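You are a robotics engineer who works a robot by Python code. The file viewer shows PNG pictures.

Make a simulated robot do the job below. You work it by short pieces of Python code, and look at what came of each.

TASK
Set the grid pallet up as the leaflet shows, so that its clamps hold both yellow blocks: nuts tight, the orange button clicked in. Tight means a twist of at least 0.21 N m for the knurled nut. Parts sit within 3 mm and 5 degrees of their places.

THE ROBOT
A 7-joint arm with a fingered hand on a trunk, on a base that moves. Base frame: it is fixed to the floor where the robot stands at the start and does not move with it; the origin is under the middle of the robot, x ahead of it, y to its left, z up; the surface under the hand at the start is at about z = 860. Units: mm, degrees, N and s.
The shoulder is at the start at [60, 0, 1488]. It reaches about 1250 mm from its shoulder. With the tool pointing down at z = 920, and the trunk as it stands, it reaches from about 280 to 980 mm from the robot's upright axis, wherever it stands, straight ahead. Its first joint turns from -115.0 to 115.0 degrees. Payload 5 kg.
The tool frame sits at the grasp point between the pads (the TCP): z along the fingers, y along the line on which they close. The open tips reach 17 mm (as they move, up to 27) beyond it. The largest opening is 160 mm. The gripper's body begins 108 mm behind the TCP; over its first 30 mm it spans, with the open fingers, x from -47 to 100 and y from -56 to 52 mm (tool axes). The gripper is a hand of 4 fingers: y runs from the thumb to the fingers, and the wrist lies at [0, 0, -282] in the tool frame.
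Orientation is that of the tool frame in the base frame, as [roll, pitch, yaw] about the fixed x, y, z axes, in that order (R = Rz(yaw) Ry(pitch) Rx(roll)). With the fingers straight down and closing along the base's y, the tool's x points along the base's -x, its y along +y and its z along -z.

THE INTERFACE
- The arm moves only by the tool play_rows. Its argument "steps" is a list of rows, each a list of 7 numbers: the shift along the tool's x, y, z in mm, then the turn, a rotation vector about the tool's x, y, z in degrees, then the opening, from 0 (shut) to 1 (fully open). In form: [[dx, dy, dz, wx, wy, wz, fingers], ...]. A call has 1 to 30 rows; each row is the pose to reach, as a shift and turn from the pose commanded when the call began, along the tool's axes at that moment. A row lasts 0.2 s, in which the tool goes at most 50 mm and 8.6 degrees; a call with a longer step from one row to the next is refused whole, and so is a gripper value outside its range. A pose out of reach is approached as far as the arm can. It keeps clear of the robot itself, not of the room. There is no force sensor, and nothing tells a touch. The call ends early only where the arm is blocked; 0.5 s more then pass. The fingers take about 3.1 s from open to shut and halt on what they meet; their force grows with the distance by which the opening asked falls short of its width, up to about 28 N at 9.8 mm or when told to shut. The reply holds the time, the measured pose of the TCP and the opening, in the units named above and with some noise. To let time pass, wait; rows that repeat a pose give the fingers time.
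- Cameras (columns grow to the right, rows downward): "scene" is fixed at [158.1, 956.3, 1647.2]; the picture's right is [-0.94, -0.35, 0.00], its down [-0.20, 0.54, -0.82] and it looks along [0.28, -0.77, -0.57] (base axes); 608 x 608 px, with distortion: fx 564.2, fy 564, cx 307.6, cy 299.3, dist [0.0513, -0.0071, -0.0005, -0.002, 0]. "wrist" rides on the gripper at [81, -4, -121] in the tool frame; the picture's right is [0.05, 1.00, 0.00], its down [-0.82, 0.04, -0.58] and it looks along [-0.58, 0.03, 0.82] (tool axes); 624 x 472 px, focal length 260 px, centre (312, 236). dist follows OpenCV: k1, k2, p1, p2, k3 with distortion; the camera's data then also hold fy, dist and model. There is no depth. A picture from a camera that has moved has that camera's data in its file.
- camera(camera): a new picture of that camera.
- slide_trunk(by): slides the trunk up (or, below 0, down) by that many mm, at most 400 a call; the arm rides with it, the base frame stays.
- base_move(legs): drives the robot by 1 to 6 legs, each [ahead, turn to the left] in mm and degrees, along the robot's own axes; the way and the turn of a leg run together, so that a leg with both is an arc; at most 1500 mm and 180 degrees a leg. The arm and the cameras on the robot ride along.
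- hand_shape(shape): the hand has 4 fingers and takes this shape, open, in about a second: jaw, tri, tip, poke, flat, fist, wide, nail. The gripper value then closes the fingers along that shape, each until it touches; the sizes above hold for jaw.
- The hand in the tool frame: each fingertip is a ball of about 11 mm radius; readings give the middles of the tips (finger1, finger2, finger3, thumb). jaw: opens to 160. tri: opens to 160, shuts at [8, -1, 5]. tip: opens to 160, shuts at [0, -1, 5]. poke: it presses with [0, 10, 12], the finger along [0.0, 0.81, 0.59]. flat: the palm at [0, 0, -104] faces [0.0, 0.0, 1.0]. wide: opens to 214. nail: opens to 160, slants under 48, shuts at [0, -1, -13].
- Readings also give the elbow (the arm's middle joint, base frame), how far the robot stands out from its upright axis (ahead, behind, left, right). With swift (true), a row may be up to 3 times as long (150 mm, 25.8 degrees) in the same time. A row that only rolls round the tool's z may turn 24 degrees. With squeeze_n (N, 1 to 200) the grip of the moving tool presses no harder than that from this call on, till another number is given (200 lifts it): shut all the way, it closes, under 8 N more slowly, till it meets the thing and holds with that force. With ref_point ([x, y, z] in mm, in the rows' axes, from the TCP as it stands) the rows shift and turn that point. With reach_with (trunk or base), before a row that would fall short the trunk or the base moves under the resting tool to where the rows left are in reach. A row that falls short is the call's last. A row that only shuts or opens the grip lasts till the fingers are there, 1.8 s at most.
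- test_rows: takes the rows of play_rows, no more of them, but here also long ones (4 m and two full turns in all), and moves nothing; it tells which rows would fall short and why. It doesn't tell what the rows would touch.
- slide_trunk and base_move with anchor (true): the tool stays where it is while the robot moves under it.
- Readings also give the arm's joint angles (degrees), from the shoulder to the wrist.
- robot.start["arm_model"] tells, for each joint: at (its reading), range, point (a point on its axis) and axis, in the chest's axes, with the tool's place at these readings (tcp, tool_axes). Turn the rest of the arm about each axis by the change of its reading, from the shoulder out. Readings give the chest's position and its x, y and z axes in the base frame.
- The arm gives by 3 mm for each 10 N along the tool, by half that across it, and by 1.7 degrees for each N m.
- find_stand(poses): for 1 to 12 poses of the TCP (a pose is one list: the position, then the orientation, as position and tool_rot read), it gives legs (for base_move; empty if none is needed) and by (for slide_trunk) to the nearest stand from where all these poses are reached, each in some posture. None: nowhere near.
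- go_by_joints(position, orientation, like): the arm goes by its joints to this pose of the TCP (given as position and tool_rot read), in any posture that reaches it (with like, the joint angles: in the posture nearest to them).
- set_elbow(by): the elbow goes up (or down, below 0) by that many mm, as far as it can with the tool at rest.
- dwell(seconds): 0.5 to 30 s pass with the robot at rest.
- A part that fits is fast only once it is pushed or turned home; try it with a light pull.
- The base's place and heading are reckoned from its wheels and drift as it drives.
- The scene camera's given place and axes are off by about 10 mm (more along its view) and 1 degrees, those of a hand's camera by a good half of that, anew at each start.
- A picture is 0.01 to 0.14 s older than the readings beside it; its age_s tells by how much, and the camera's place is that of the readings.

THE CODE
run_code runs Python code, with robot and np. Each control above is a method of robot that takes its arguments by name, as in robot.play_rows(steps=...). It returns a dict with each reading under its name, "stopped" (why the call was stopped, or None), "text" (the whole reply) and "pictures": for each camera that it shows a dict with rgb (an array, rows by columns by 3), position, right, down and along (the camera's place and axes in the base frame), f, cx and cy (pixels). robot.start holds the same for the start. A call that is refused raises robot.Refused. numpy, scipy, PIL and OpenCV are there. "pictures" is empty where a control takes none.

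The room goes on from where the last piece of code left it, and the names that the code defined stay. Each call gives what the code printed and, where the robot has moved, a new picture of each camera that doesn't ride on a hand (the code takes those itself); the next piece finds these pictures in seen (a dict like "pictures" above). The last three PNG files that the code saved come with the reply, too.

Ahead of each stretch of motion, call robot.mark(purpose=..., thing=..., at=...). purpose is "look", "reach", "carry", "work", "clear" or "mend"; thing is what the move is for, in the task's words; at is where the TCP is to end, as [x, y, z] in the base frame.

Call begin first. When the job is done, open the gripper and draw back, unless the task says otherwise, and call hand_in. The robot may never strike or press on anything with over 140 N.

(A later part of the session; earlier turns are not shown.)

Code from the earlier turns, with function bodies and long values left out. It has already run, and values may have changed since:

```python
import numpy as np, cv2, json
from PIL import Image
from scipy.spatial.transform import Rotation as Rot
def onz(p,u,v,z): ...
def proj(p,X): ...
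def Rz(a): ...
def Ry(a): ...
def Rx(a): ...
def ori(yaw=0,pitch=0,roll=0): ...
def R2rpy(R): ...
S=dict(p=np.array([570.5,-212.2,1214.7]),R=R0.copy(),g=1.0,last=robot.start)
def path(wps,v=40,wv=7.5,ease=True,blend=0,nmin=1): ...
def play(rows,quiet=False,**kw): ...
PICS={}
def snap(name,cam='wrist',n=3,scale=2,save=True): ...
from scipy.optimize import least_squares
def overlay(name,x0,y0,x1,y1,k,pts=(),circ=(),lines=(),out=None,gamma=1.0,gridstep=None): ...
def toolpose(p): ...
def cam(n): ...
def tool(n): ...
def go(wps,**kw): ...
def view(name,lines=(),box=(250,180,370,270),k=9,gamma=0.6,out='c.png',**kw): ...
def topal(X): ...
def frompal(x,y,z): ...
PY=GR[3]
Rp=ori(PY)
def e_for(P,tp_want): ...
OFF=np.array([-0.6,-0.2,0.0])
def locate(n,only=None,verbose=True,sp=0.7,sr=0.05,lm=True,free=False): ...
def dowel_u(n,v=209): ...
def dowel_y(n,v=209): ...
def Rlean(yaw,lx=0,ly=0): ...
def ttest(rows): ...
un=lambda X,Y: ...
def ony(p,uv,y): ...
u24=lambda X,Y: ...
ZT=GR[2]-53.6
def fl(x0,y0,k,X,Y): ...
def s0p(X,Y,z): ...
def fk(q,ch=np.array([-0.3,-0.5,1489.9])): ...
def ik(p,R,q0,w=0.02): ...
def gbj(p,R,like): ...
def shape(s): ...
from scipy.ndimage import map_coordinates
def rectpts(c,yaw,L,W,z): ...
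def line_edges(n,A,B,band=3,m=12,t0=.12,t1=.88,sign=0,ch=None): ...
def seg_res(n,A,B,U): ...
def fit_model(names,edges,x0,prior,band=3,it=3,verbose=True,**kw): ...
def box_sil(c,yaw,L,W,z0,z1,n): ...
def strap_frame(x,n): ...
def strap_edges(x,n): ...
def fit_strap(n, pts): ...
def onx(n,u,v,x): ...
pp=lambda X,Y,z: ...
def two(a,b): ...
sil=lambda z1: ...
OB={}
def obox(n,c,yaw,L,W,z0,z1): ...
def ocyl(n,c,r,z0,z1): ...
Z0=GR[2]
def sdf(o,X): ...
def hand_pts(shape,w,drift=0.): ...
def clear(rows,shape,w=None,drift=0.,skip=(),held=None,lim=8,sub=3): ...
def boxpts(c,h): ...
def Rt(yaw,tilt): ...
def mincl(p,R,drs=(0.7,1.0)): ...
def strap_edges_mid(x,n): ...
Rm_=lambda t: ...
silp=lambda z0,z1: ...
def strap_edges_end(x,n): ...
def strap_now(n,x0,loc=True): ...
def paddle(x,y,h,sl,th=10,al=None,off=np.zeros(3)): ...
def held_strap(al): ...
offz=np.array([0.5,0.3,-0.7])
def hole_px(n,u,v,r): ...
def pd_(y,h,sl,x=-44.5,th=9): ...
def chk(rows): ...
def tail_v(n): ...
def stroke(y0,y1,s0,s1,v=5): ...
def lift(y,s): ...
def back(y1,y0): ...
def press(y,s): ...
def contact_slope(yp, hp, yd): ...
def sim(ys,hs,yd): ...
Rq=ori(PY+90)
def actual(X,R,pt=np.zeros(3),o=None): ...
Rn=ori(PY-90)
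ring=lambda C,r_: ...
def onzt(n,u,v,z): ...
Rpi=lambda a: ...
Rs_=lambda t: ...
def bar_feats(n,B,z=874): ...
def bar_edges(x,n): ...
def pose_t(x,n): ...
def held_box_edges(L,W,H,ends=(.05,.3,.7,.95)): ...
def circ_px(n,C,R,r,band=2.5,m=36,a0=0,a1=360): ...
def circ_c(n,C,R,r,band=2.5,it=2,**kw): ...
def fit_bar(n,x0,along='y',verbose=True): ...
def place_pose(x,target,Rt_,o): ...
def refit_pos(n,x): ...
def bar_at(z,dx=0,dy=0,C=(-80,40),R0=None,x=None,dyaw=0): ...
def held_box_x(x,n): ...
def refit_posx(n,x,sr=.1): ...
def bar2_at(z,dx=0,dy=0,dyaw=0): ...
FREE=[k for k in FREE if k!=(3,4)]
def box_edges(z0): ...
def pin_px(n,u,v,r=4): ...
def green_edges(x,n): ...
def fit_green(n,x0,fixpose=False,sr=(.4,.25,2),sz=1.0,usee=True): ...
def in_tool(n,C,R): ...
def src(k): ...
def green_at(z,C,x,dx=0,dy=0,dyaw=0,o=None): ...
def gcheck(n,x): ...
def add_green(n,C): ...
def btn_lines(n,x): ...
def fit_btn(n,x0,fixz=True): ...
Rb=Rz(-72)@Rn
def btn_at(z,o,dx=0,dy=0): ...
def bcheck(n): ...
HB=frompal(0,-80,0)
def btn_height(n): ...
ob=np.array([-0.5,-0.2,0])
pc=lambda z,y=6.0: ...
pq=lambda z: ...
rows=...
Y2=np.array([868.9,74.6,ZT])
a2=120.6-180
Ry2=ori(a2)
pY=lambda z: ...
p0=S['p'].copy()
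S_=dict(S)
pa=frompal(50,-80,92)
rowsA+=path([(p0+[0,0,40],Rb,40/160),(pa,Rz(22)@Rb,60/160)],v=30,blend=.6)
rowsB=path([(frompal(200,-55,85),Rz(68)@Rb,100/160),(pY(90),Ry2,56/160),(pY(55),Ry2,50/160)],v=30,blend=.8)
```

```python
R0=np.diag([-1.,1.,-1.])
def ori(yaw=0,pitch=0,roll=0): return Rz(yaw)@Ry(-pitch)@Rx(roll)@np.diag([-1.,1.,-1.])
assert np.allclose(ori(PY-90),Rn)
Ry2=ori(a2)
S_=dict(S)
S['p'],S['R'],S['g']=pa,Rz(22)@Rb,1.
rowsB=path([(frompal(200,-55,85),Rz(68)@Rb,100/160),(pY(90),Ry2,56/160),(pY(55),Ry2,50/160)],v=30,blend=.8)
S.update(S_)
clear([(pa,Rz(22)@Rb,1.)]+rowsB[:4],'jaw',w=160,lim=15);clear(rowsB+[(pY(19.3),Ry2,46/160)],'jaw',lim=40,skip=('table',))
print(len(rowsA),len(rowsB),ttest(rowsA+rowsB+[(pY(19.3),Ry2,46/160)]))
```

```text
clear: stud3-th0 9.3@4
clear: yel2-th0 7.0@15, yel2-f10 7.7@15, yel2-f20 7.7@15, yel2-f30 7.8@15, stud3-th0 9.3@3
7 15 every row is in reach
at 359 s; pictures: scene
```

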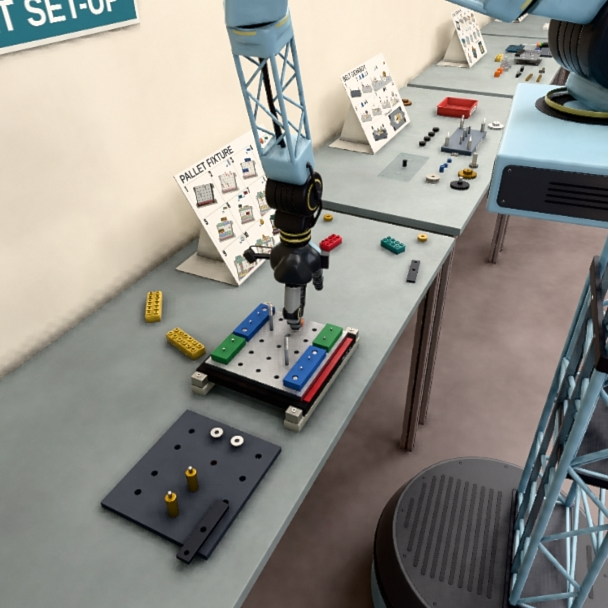

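```python
robot.mark(purpose='clear',thing='orange button',at=[float(v) for v in pa+[0,0,4]])
rowsA[-1]=(pa+[0,0,4],)+rowsA[-1][1:];rowsA[-2]=(rowsA[-2][0]+[0,0,3],)+rowsA[-2][1:]
rowsB[0]=(rowsB[0][0]+[0,0,4],)+rowsB[0][1:];rowsB[1]=(rowsB[1][0]+[0,0,3],)+rowsB[1][1:];rowsB[2]=(rowsB[2][0]+[0,0,2],)+rowsB[2][1:]
play(rowsA,quiet=True)
robot.mark(purpose='reach',thing='yellow block (back)',at=[float(v) for v in pY(19.3)])
shape('jaw')
snap('Y0',save=False);locate('Y0');btn_height('Y0')
play(rowsB)
snap('Y1');locate('Y1')
```

```text
None [[30.3, 91.2, 6.6], [-0.2, 90.4, 7.1], [-29.4, 90.9, 6.1], [-0.3, -90.9, 5.1]]
Y0 holes 11 [] tool [ 557.96   69.77 1008.97] off [-0.93 -0.68 -0.75] rot off [ 0.05  0.1  -0.17]
Y0 heights [ 0.86  1.16 -4.25  0.69]
t 365.8 pos [879.2, 57.6, 914.4] rot [179.9, -0.2, 120.8] open 51.9 q [-15.1, 82.5, -22.0, 60.8, 33.7, 42.4, -44.9]  
   cmd [879.94  57.89 915.12] err [-0.74 -0.29 -0.72] rot err [0.22 0.02 0.2 ]
Y1 holes 0 [] tool [880.17  59.38 913.7 ] off [ 0.22  1.49 -1.42] rot off [0.17 0.14 0.12]
at 366 s; pictures: scene, Y1.png
```

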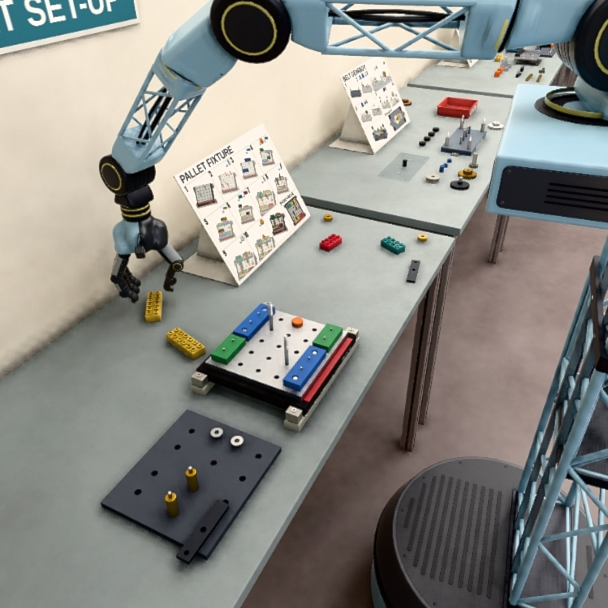

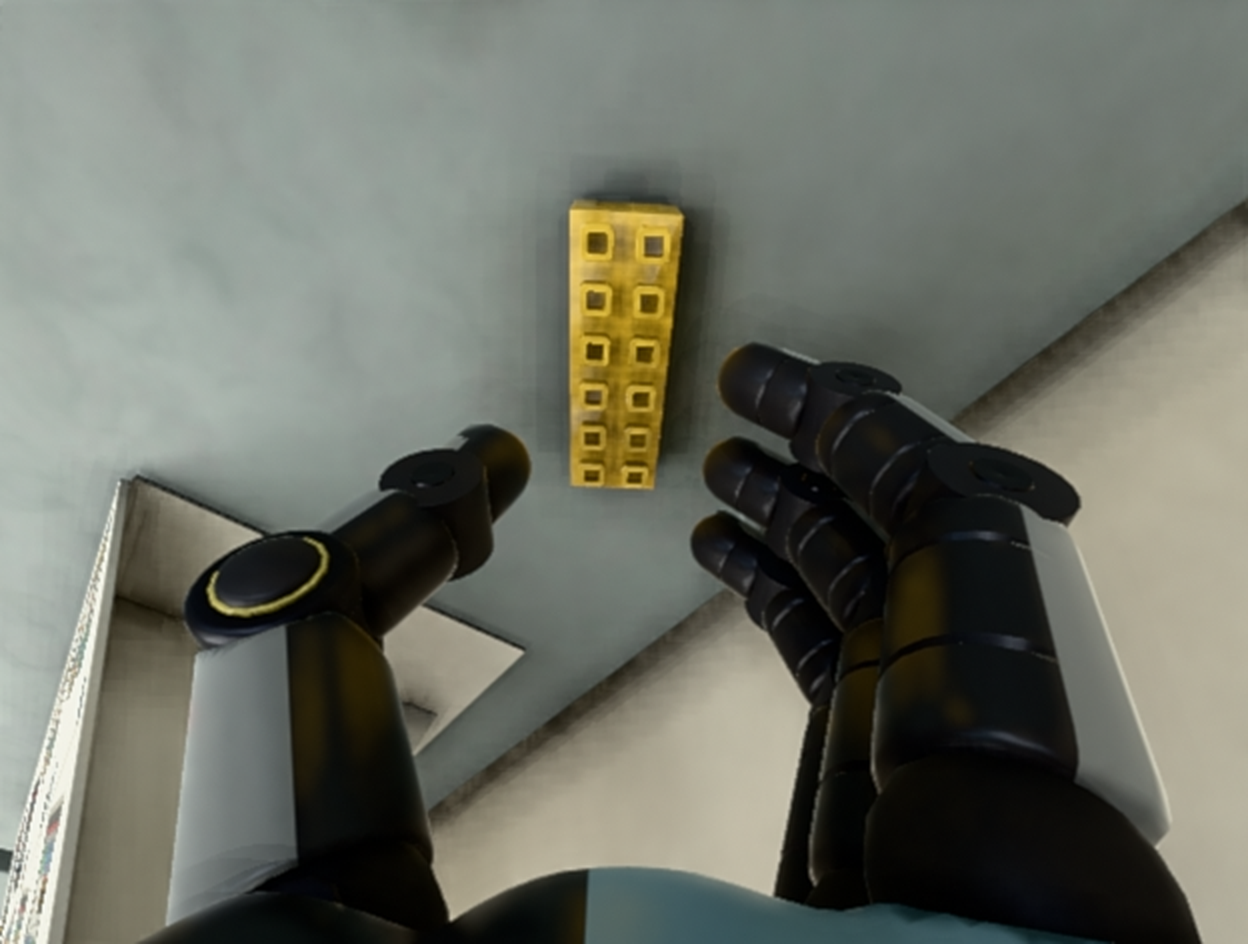

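```python
def brick_lines(n,x,L=96,W=32,H=19.2,SH=4.5,SW=9.4,SI=6.0):
    o_,R=pose_t(x,n);p=cam(n);sq=lambda cx,cy,a,b,z:proj(p,[o_+R@[cx+s*a/2,cy+t*b/2,z] for s,t in((1,1),(1,-1),(-1,-1),(-1,1),(1,1))])
    out=[(sq(0,0,L,W,0),(255,0,255)),(sq(0,0,L,W,H),(0,255,255))]
    for i in range(int(round(L/16))):
        for s in(-8,8): out.append((sq(-L/2+8+16*i,s,SI,SI,-SH),(0,0,255)))
    return out
PICS['Y1']['e']=e_for(PICS['Y1'],(toolpose(PICS['Y1'])[0]+PICS['Y1']['cp']+OFF+offz+PICS['Y1']['tp'])/3)
xy=in_tool('Y1',Y2+[0,0,19.2],Ry2);print(xy)
a=overlay('Y1',270,90,355,255,10,gamma=1,out='t.png');b=overlay('Y1',270,90,355,255,10,lines=brick_lines('Y1',xy),gamma=1,out='t.png')
Image.fromarray(np.hstack([a,b])).save('c.png')
```

```text
[19.39 -0.98 34.93 -0.03 -0.22  0.12]
at 366 s; pictures: t.png, c.png
```

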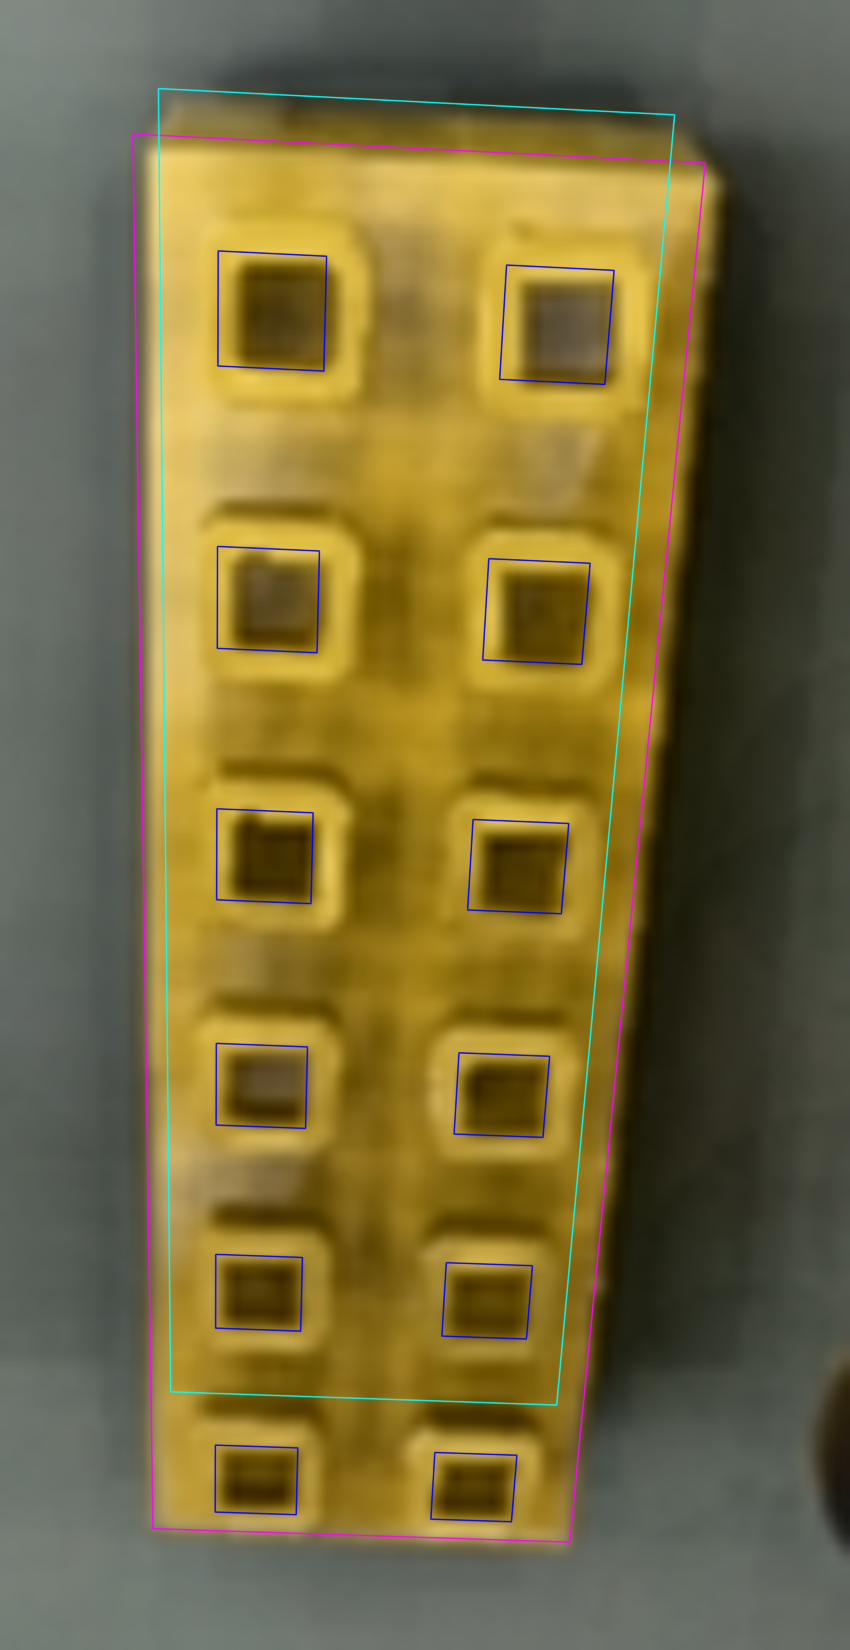

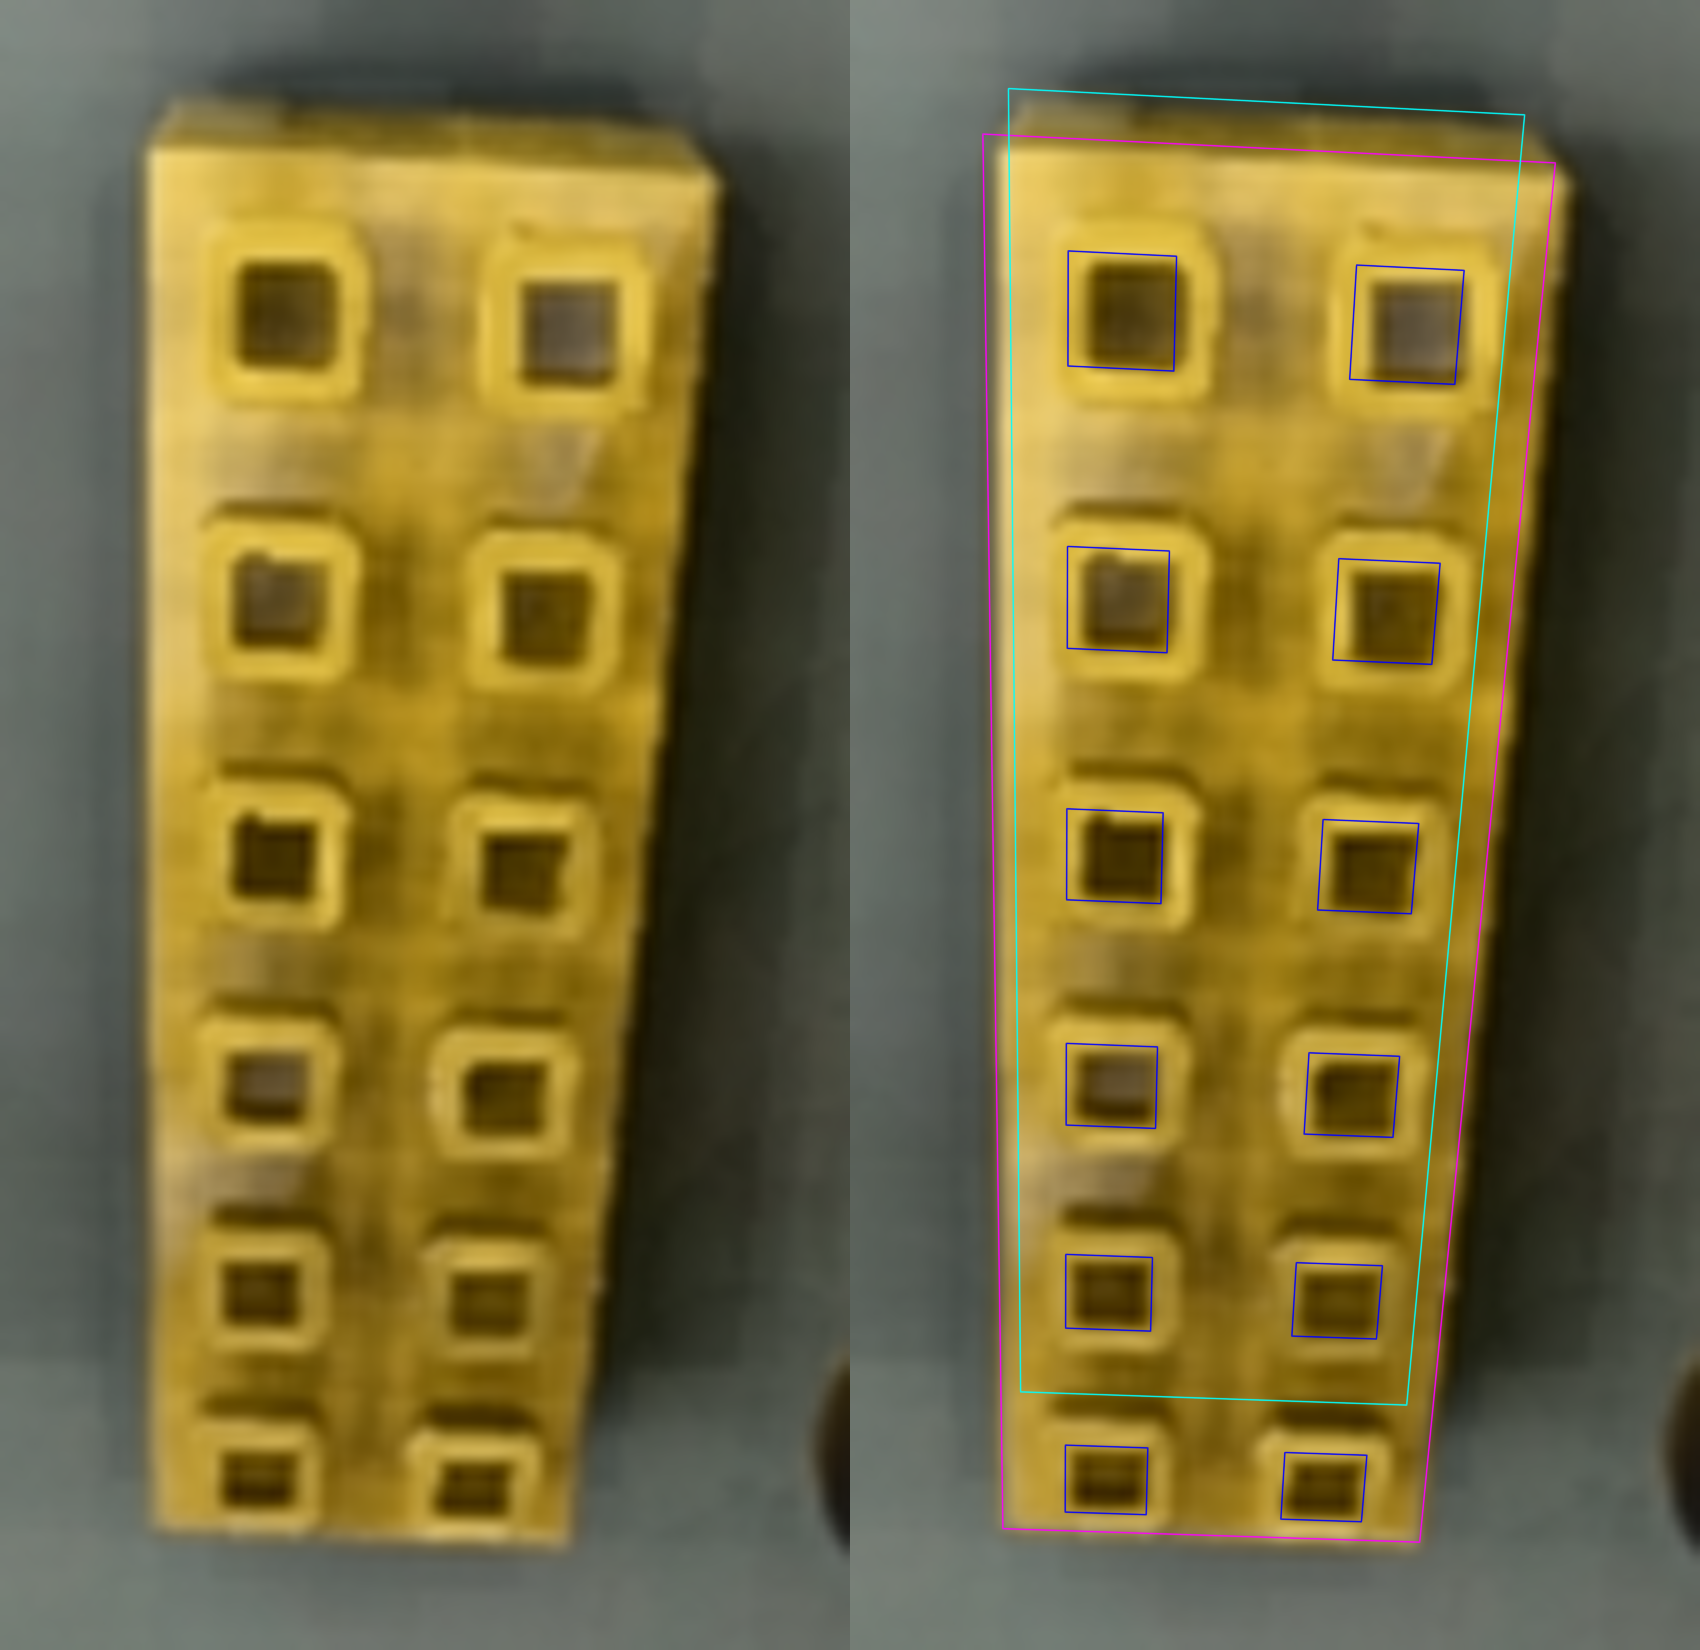

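```python
def stud_px(n,x,L,SH=4.5,SI=5.4):
    o_,R=pose_t(x,n);p=cam(n);im=PICS[n]['avg'].max(2);out=[]
    for i in range(int(round(L/16))):
        for s in(-8,8):
            c=np.array([-L/2+8+16*i,s,-SH]);d=np.zeros(2);ok=True
            for it in range(3):
                for ax in(0,1):
                    e=[]
                    for sg in(-1,1):
                        t=np.arange(1.0,4.4,.05);prof=[]
                        for off in(-1.2,0,1.2):
                            Q=np.tile(c+np.r_[d,0],(len(t),1));Q[:,ax]+=sg*t;Q[:,1-ax]+=off
                            U=proj(p,o_+Q@R.T);prof.append(map_coordinates(im,[U[:,1]-.5,U[:,0]-.5],order=1))
                        prof=np.mean(prof,0);g=prof[8:]-prof[:-8];k=np.argmax(g)
                        if g[k]<5 or (it==2 and(k<2 or k>len(g)-3)): ok=False
                        w_=np.clip(g-.4*g[k],0,None);w_[:max(0,k-14)]=0;w_[k+15:]=0;e.append(sg*(w_@t[4:-4])/max(w_.sum(),1e-6))
                    d[ax]+=np.mean(e)
                    if it==2 and abs(e[1]-e[0]-SI)>1.0: ok=False
                if it<2: ok=True
            if ok: out.append((c,proj(p,o_+R@(c+np.r_[d,0]))[0]))
    return out
def brick_edges(x,n,L,sides=True):
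    W,H=x[7],x[8];o_,R=pose_t(x,n);Lh=x[6]/2;P_=lambda a,b,z=0:o_+R@[a,b*W/2,z]
    E=[(P_(Lh,-1),P_(Lh,1),.1,.9),(P_(Lh,-1,H),P_(Lh,1,H),.1,.9),(P_(-Lh,-1),P_(-Lh,1),.1,.9)]
    a0=18-x[0];a1=46-x[0]
    if Lh-a0>6: E.append((P_(a0,-1),P_(Lh-2,-1),0,1))
    if Lh-a1>6: E.append((P_(a1,1),P_(Lh-2,1),0,1))
    return E
def fit_brick(n,x0,L=96,sr=(1,1,2),sz=1.,dims=.01,verbose=True,we=.5):
    "x: pose of the top face's centre in the tool frame, L, W, H, stud height"
    x0=np.array(x0,float);x=x0.copy()
    for it in range(2):
        st=stud_px(n,x,L,x[9]);Cs=np.array([s[0][:2] for s in st]);U=np.array([s[1] for s in st])
        obs=[(j,line_edges(n,*e[:2],2.5 if it==0 else 1.5,t0=e[2],t1=e[3])) for j,e in enumerate(brick_edges(x,n,L))];obs=[o for o in obs if len(o[1])]
        sg=np.r_[3,3,sz,sr,[dims]*4];ne=len(brick_edges(x,n,L))
        def f(x_):
            o_,R=pose_t(x_,n);EE=brick_edges(np.r_[x_],n,L)
            if len(EE)!=ne: EE=brick_edges(x,n,L)
            return np.concatenate([(proj(cam(n),o_+np.c_[Cs,np.full(len(Cs),-x_[9])]@R.T)-U).ravel()/.15]+[seg_res(n,EE[j][0],EE[j][1],V)/we for j,V in obs]+[(x_-x0)/sg])
        o=least_squares(f,x,loss='soft_l1');x=o.x
    if verbose: print(n,x.round(2),'studs',len(U),'rms',round(float(np.sqrt(np.mean(o.fun[:2*len(U)]**2))*.15),2),'edges',[round(float(np.mean(seg_res(n,*brick_edges(x,n,L)[j][:2],V))),2) for j,V in obs])
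    return x
xy=np.r_[xy,95.8,31.8,19.2,4.5]
xy1=fit_brick('Y1',xy,sr=(.1,.1,2),sz=1,dims=1)
xy1b=fit_brick('Y1',xy,sr=(2,2,2),sz=3)
C,R=pose_t(xy1,'Y1');print(C,R2rpy(R))
```

```text
Y1 [18.9  -0.56 35.29 -0.02 -0.23  0.69 95.78 32.18 18.57  4.33] studs 12 rms 0.11 edges [-0.05, 0.09, -0.19, -0.07, -0.06]
Y1 [18.87 -0.56 35.49  0.06 -0.35  0.73 95.8  31.8  19.2   4.5 ] studs 12 rms 0.12 edges [-0.02, 0.21, 0.1, -0.43, 0.29]
[869.52  74.4  878.96] [-179.99    0.01  120.03]
at 366 s; pictures: none, as the robot has not moved
```

```python
Y2=np.r_[C[:2],ZT];Ry2=ori(120.05-180)
og=np.array([-0.1,0,-0.5])
pg=Y2+[0,0,19.4]-Ry2@[20,-1,0]-og
go([(pg,Ry2,42/160)],v=15)
snap('Y2',save=False);PICS['Y2']['e']=np.zeros(6)
xy2=fit_brick('Y2',np.r_[20,-1,0.2,0,0,0,xy1[6:]],sr=(1,1,2),sz=2,dims=.3)
gy=18/160
r=play([(pg,Ry2,gy)],squeeze_n=20);print(r['fingertips'])
snap('Y3',save=False);xy3=fit_brick('Y3',xy2,sr=(2,2,2),sz=2)
view('Y3',brick_lines('Y3',xy3),box=(240,70,380,290),k=6,gamma=1)
```

```text
t 367.1 pos [880.7, 56.9, 879.7] rot [-180.0, -0.2, 120.2] open 42.1 q [-14.4, 86.3, -21.5, 57.1, 33.5, 42.1, -43.5]  
   cmd [880.5   57.59 880.02] err [ 0.2  -0.69 -0.32] rot err [0.17 0.1  0.15]
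Y2 [20.22 -0.87  0.66 -0.32 -0.28  0.09 95.82 32.2  18.62  4.42] studs 12 rms 0.11 edges [-0.0, -0.03, -0.25, -0.0, 0.0]
t 368.2 pos [880.8, 57.0, 880.0] rot [179.9, -0.2, 120.2] open 30.1 q [-14.4, 86.2, -21.5, 57.2, 33.5, 42.0, -43.6]  
   cmd [880.5   57.59 880.02] err [ 0.3  -0.59 -0.02] rot err [0.22 0.01 0.15]
[[29.5, 24.8, 5.9], [-0.5, 25.4, 5.7], [-29.8, 23.5, 6.3], [0.7, -24.5, 2.4]]
Y3 [20.4   0.85  0.03  1.8  -0.19  0.1  95.82 32.2  18.62  4.42] studs 12 rms 0.15 edges [0.06, -0.04, -0.11, 0.12, 0.1]
at 368 s; pictures: scene, c.png
```

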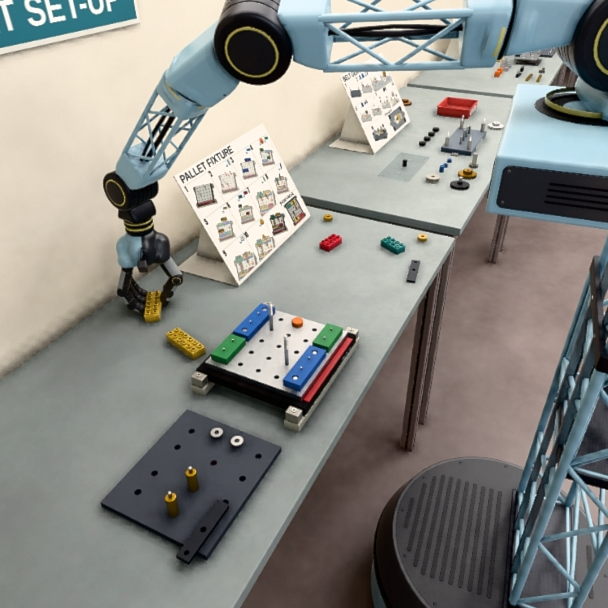

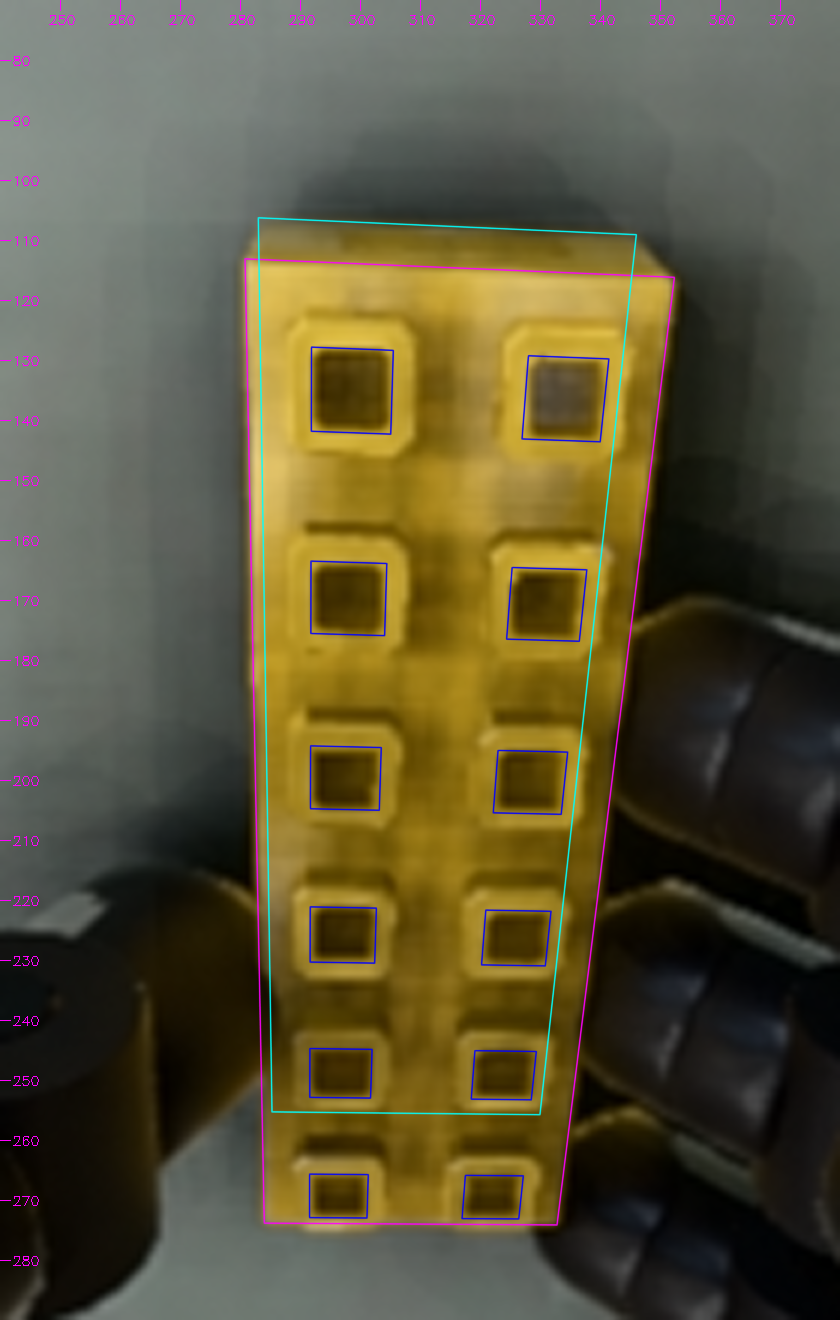

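```python
def pin_tri(C,names):
    obs=[]
    for n in names:
        p=cam(n)
        if (C-p['position'])@p['along']<40: continue
        u,v=proj(p,C)[0]
        if not(10<u<614 and 10<v<462): continue
        im=PICS[n]['avg'].min(2)
        if im[int(v),int(u)]<110: continue
        uv=pin_px(n,u,v,r=5);X=onz(p,*uv,C[2]);print('  ',n,topal(X).round(2),'cam',topal(p['position']).round(0));obs.append((p,*uv))
    return obs
for y in(-24,-56):
    ob_=pin_tri(frompal(80,y,21),['O5','O7','O10','O13','Y0','K1','K4','L3'])
for y in(24,56):
    ob_=pin_tri(frompal(-80,y,21),['O5','O10','Y0','K1','K2','K4','L3','L7'])
```

```text
O5 [ 79.69 -23.33  21.  ] cam [ 84. -51. 163.]
   O7 [ 79.64 -23.31  21.  ] cam [ 84. -50. 152.]
   O10 [ 79.64 -23.37  21.  ] cam [ 85. -50. 146.]
   O13 [ 79.63 -23.3   21.  ] cam [ 86. -50. 144.]
   Y0 [ 79.63 -23.42  21.  ] cam [116. -21. 221.]
   K1 [ 80.08 -23.56  21.  ] cam [-79.  29. 166.]
   K4 [ 80.03 -23.58  21.  ] cam [-83.  29. 147.]
   L3 [ 79.75 -24.27  21.  ] cam [ 79. 149. 166.]
   O5 [ 79.66 -55.49  21.  ] cam [ 84. -51. 163.]
   O7 [ 79.67 -55.46  21.  ] cam [ 84. -50. 152.]
   O10 [ 79.61 -55.41  21.  ] cam [ 85. -50. 146.]
   O13 [ 79.64 -55.39  21.  ] cam [ 86. -50. 144.]
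   Y0 [ 79.52 -55.52  21.  ] cam [116. -21. 221.]
   K1 [ 79.58 -55.74  21.  ] cam [-79.  29. 166.]
   K4 [ 79.76 -55.55  21.  ] cam [-83.  29. 147.]
   L3 [ 79.57 -56.34  21.  ] cam [ 79. 149. 166.]
   O5 [-80.75  24.33  21.  ] cam [ 84. -51. 163.]
   Y0 [-80.4   23.98  21.  ] cam [116. -21. 221.]
   K1 [-80.29  24.16  21.  ] cam [-79.  29. 166.]
   K2 [-80.18  24.04  21.  ] cam [-81.  29. 160.]
   K4 [-80.19  24.11  21.  ] cam [-83.  29. 147.]
   L3 [-80.7   23.73  21.  ] cam [ 79. 149. 166.]
   L7 [-80.55  23.58  21.  ] cam [ 79. 149. 144.]
   O5 [-80.67  56.39  21.  ] cam [ 84. -51. 163.]
   O10 [-80.93  56.6   21.  ] cam [ 85. -50. 146.]
   Y0 [-79.27  52.36  21.  ] cam [116. -21. 221.]
   L3 [-80.26  55.81  21.  ] cam [ 79. 149. 166.]
   L7 [-80.31  55.88  21.  ] cam [ 79. 149. 144.]
at 368 s; pictures: none, as the robot has not moved
```

```python
OB.pop('yel2')
def brick_at(z,C,x,Rt_,o,dx=0,dy=0,dyaw=0,base=14):
    "the brick's underside z above its seat"
    return place_pose(x,frompal(C[0]+dx,C[1]+dy,base+z+x[8]),Rz(dyaw)@Rt_,np.array(o))
CYB=(79.63,-39.4)
xyh=xy3.copy();xyh[3]=1.5;xyh[8]=19.0
pH,RH=brick_at(17,CYB,xyh,Rn,[0.3,0,-0.4],dy=-0.5);print(topal(pH))
tp_=topal(pH)
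rows=path([(pg+[0,0,30],Ry2,gy),(frompal(290,-60,45),Rz(-10)@Ry2,gy),(frompal(150,tp_[1],66),RH,gy),(frompal(tp_[0]+8,tp_[1],64),RH,gy),(pH,RH,gy)],v=30,blend=.8)
heldy=np.array([[a+20,b,z] for a in np.linspace(-48,48,9) for b in(-16,0,16) for z in(0,19)],float)
clear(rows[1:],'jaw',w=30,held=heldy,lim=14);clear([(pH,RH,gy),(pH-[0,0,17],RH,gy),(pH-[0,0,17],RH,42/160)],'jaw',lim=6);clear([(pH,RH,gy),(pH-[0,0,17],RH,gy)],'jaw',w=30,lim=6);print(len(rows),ttest(rows))
```

```text
[ 78.51 -60.34  50.34]
clear: stud3-th0 3.4@11, pinB-16-held 10.5@11, pinB16-held 10.7@11
clear: blueB-f3nail 0.7@1, blueB-f2nail 0.8@1, blueB-f1nail 0.9@1, stud3-th1 2.8@1, blueB-th0 3.4@1
clear: stud3-th1 3.3@1, blueB-f1nail 3.9@1, blueB-f2nail 3.9@1, blueB-f3nail 3.9@1
13 every row is in reach
at 368 s; pictures: scene
```

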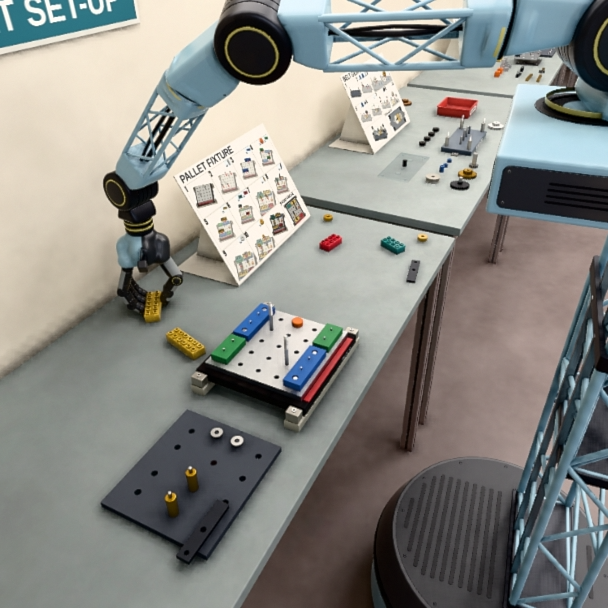

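```python
pH,RH=brick_at(17,CYB,xyh,Rn,[0.3,0,-0.4],dy=-1.5);tp_=topal(pH)
robot.mark(purpose='carry',thing='yellow block (back)',at=[float(v) for v in brick_at(0,CYB,xyh,Rn,[0,0,0])[0]])
rows=path([(pg+[0,0,30],Ry2,gy),(frompal(290,-60,45),Rz(-10)@Ry2,gy),(frompal(150,tp_[1],66),RH,gy),(frompal(tp_[0]+8,tp_[1],64),RH,gy),(pH,RH,gy)],v=30,blend=.8)
play(rows)
def ycheck(n,x,Rt_,L=96,save=False):
    snap(n,save=save);o=locate(n);x_=fit_brick(n,x,L=L,sr=(2,2,2),sz=2);C,R=pose_t(x_,n)
    print('underside',topal(C+R@[0,0,x_[8]]).round(2),'rot',(Rt_.T@Rot.from_matrix(R@Rt_.T).as_rotvec(degrees=True)).round(2));return x_,o
xy4,o=ycheck('Y4',xyh,Rn,save=True)
```

```text
t 371.2 pos [588.7, 85.0, 964.1] rot [178.4, 0.0, 83.7] open 29.9 q [-13.7, 59.9, -4.8, 116.3, 56.6, 4.5, -38.9]  
   cmd [589.28  85.87 964.05] err [-0.58 -0.87  0.05] rot err [-0.2  -0.08 -0.11]
Y4 holes 7 [] tool [588.62  85.05 964.07] off [-0.66 -0.82  0.02] rot off [-0.3   0.12 -0.12]
Y4 [20.48  1.05  0.13  0.43  0.21 -0.08 95.82 32.2  19.    4.42] studs 12 rms 0.22 edges [0.45, -0.02, -0.25, 0.17, 1.14]
underside [ 79.33 -41.72  31.21] rot [-0.99  0.09 -0.07]
at 371 s; pictures: scene, Y4.png
```

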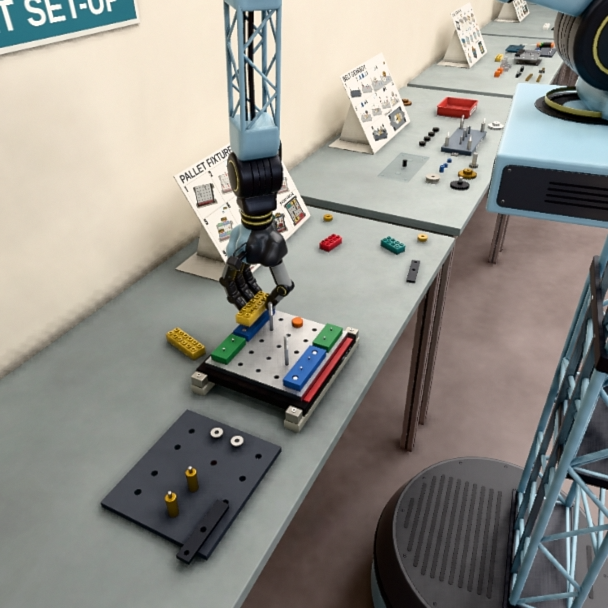

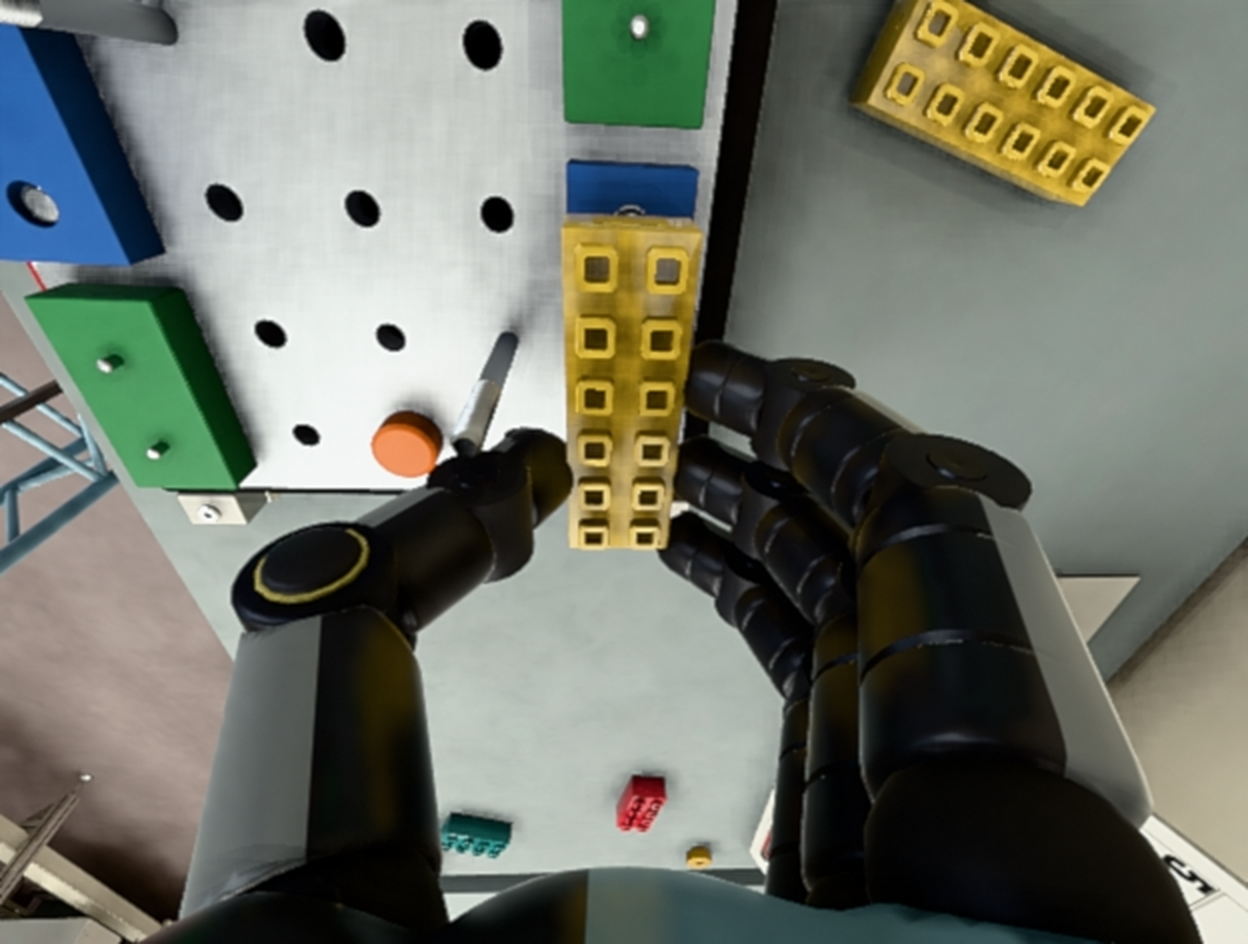

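```python
for n,x in(('Y2',xy2),('Y3',xy3),('Y4',xy4)): x_=fit_brick(n,x,sr=(3,3,3),sz=3,we=8)
xyh=(x_+xy4)/2;xyh[3]=1.0;xyh[1]=0.95
p,R=brick_at(9.5,CYB,xyh,Rn,[0.0,-0.2,-0.4])
go([(p,R,gy)],v=4)
xy5,o=ycheck('Y5',xyh,Rn);C,R=pose_t(xyh,'Y5');print(topal(C+R@[0,0,19]))
```

```text
Y2 [20.13 -0.86  0.81 -0.41 -0.42  0.08 95.82 32.2  18.62  4.42] studs 12 rms 0.11 edges [-0.1, -0.23, -0.31, -0.06, 0.06]
Y3 [20.37  0.81  0.09  2.21 -0.25  0.09 95.82 32.2  18.62  4.42] studs 12 rms 0.14 edges [0.03, -0.1, -0.12, 0.22, 0.3]
Y4 [20.61  0.89 -0.07  1.91  0.09 -0.11 95.82 32.2  19.    4.42] studs 12 rms 0.09 edges [0.73, 0.06, -0.38, 0.59, 1.35]
t 372.4 pos [589.2, 88.7, 957.0] rot [179.2, 0.1, 83.8] open 29.9 q [-15.1, 60.9, -6.0, 115.2, 56.6, 5.7, -38.0]  
   cmd [589.56  87.45 956.68] err [-0.36  1.25  0.32] rot err [0.07 0.19 0.19]
Y5 holes 8 [] tool [589.29  88.07 957.01] off [-0.28  0.62  0.33] rot off [-0.12  0.18  0.12]
Y5 [20.34  0.94  0.44  1.77 -0.22 -0.12 95.82 32.2  19.    4.42] studs 12 rms 0.11 edges [0.25, -0.25, -0.42, 0.55, -0.4]
underside [ 78.91 -38.99  23.77] rot [ 0.93 -0.51 -0.15]
[ 79.17 -38.66  24.18]
at 372 s; pictures: scene
```

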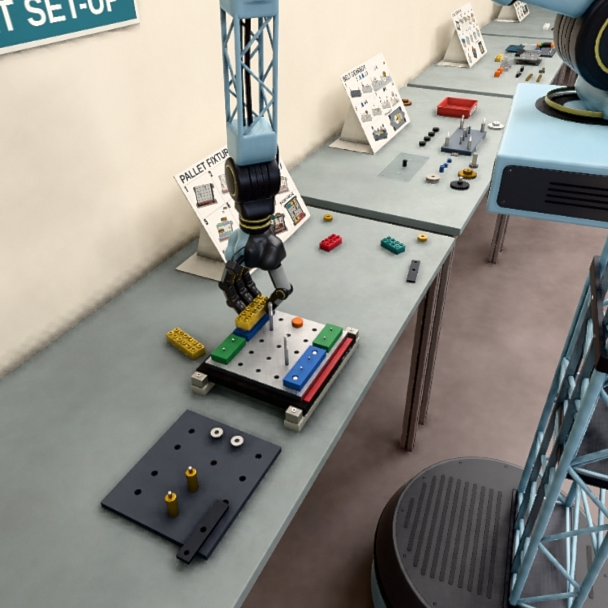

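```python
xyh=np.r_[20.45,0.9,0.15,1.9,-0.1,-0.05,xyh[6:]]
og=[-0.2,0.25,-0.1]
rows=[brick_at(z,CYB,xyh,Rn,og)+(gy,) for z in(9,8,6,4)]
play(rows)
def ycheck(n,x,Rt_,L=96,save=False):
    snap(n,save=save);o=locate(n);x_=fit_brick(n,x,L=L,sr=(3,3,3),sz=3,we=2);C,R=pose_t(x_,n)
    print('underside',topal(C+R@[0,0,x_[8]]).round(2),'rot',(Rt_.T@Rot.from_matrix(R@Rt_.T).as_rotvec(degrees=True)).round(2));return x_,o
xy6,o=ycheck('Y6',xyh,Rn)
```

```text
t 373.4 pos [590.5, 88.6, 951.1] rot [178.2, -0.2, 83.8] open 29.9 q [-12.1, 61.4, -2.8, 115.4, 56.5, 2.6, -39.4]  
   cmd [589.84  87.08 950.9 ] err [0.66 1.52 0.2 ] rot err [0.11 0.09 0.14]
Y6 holes 7 [] tool [590.08  87.97 950.59] off [ 0.24  0.89 -0.32] rot off [0.11 0.2  0.07]
Y6 [20.5   0.9   0.15  1.94 -0.1  -0.12 95.82 32.2  19.    4.42] studs 12 rms 0.09 edges [0.51, 0.26, -0.44, -0.28, -0.52]
underside [ 79.89 -38.64  17.81] rot [ 0.25  0.09 -0.13]
at 373 s; pictures: scene
```

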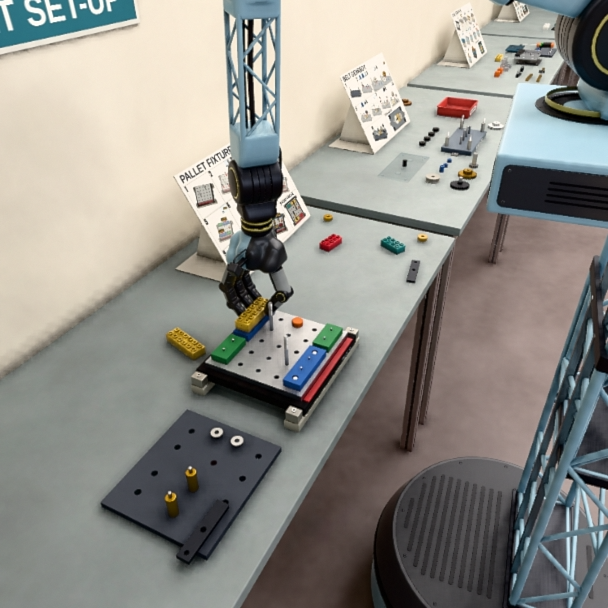

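```python
og=[0.1,0.6,-0.2]
rows=[brick_at(z,CYB,xyh,Rn,og)+(gy,) for z in(2,0,-1.5)]
play(rows)
xy7,o=ycheck('Y7',xyh,Rn)
```

```text
t 374.4 pos [588.8, 87.3, 947.5] rot [178.1, -0.2, 83.8] open 30.0 q [-11.5, 61.7, -2.2, 115.3, 56.3, 2.0, -39.5]  
   cmd [589.54  86.73 945.5 ] err [-0.74  0.57  2.  ] rot err [ 0.1  -0.01  0.14]
Y7 holes 7 [] tool [589.22  87.45 947.87] off [-0.32  0.72  2.37] rot off [0.11 0.12 0.09]
Y7 [20.59  0.74 -0.31  2.29 -0.03 -0.22 95.82 32.2  19.    4.42] studs 12 rms 0.12 edges [0.44, 0.69, -0.4, 0.56, -0.36]
underside [ 78.82 -39.14  15.56] rot [ 0.52  0.16 -0.27]
at 374 s; pictures: scene
```

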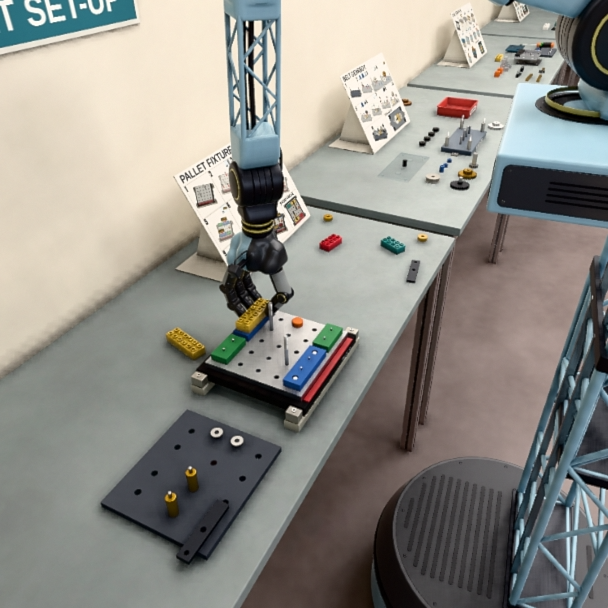

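```python
def barB(x,n):
    cx,cy,yaw,L,W,H=x;P_=lambda a,b,z:frompal(cx,cy,z)+Rz(PY+yaw)@[a*W/2,b*L/2,0]
    if n[0]=='K': return [(P_(-1,1,H),P_(-1,-1,H),.05,.45),(P_(-1,1,0),P_(-1,-1,0),.05,.45),(P_(1,1,H),P_(1,-1,H),.05,.9),(P_(1,1,H),P_(-1,1,H),.1,.9)]
    if n[0]=='O': return [(P_(-1,1,H),P_(-1,-1,H),.1,.9),(P_(1,1,H),P_(1,-1,H),.5,.95),(P_(1,-1,H),P_(-1,-1,H),.1,.9),(P_(1,1,H),P_(-1,1,H),.6,.95)]
x_=fit_model(['K1','K2','K4','O5','O7','O10'],barB,[79.6,-39.4,0,110,36,14],[1,1,1,2,2,3])
def barF(x,n):
    cx,cy,yaw,L,W,H=x;P_=lambda a,b,z:frompal(cx,cy,z)+Rz(PY+yaw)@[a*W/2,b*L/2,0]
    if n[0]=='L': return [(P_(1,1,H),P_(1,-1,H),.05,.45),(P_(1,1,0),P_(1,-1,0),.05,.4),(P_(-1,1,H),P_(-1,-1,H),.2,.5),(P_(1,1,H),P_(-1,1,H),.1,.9),(P_(1,1,0),P_(-1,1,0),.1,.8)]
    if n[0]=='K': return [(P_(-1,1,H),P_(-1,-1,H),.5,.95),(P_(1,1,H),P_(1,-1,H),.5,.95),(P_(1,-1,H),P_(-1,-1,H),.1,.9)]
x_=fit_model(['K1','K2','K4','L3','L5','L7'],barF,[-80.1,40.1,0,110,36,14],[1,1,1,2,2,3])
def grnF(x,n):
    cx,cy,yaw,L,W,H=x;P_=lambda a,b,z:frompal(cx,cy,z)+Rz(PY+yaw)@[a*W/2,b*L/2,0]
    return [(P_(1,1,H),P_(1,-1,H),.1,.9),(P_(1,1,0),P_(1,-1,0),.1,.9),(P_(-1,1,H),P_(-1,-1,H),.1,.9),(P_(1,1,H),P_(-1,1,H),.1,.9),(P_(1,-1,H),P_(-1,-1,H),.1,.9)]
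x_=fit_model(['Y4','Y5','Y6'],grnF,[-80,-60,0,68,36,15],[.3,.3,1,2,.3,3])
view('Y7',brick_lines('Y7',xy7),box=(260,70,370,160),k=12,gamma=1)
```

```text
fit [ 79.78 -39.24  -0.2  109.76  35.8   15.46] rms px 0.2 n [12, 12, 10, 12, 12, 8, 12, 12, 7, 12, 12, 12, 12, 12, 11, 12, 12, 12, 11, 12, 12]
fit [-80.05  40.03  -0.1  109.74  35.75  15.57] rms px 0.27 n [12, 12, 12, 12, 12, 12, 12, 12, 12, 12, 12, 12, 11, 12, 12, 11, 10, 7, 12, 12, 12, 7, 5, 11]
fit [-80.34 -60.52  -0.14  70.7   35.32  15.34] rms px 0.46 n [12, 12, 12, 11, 6, 12, 12, 10, 11, 12, 12, 12, 9, 10, 12]
at 374 s; pictures: c.png
```

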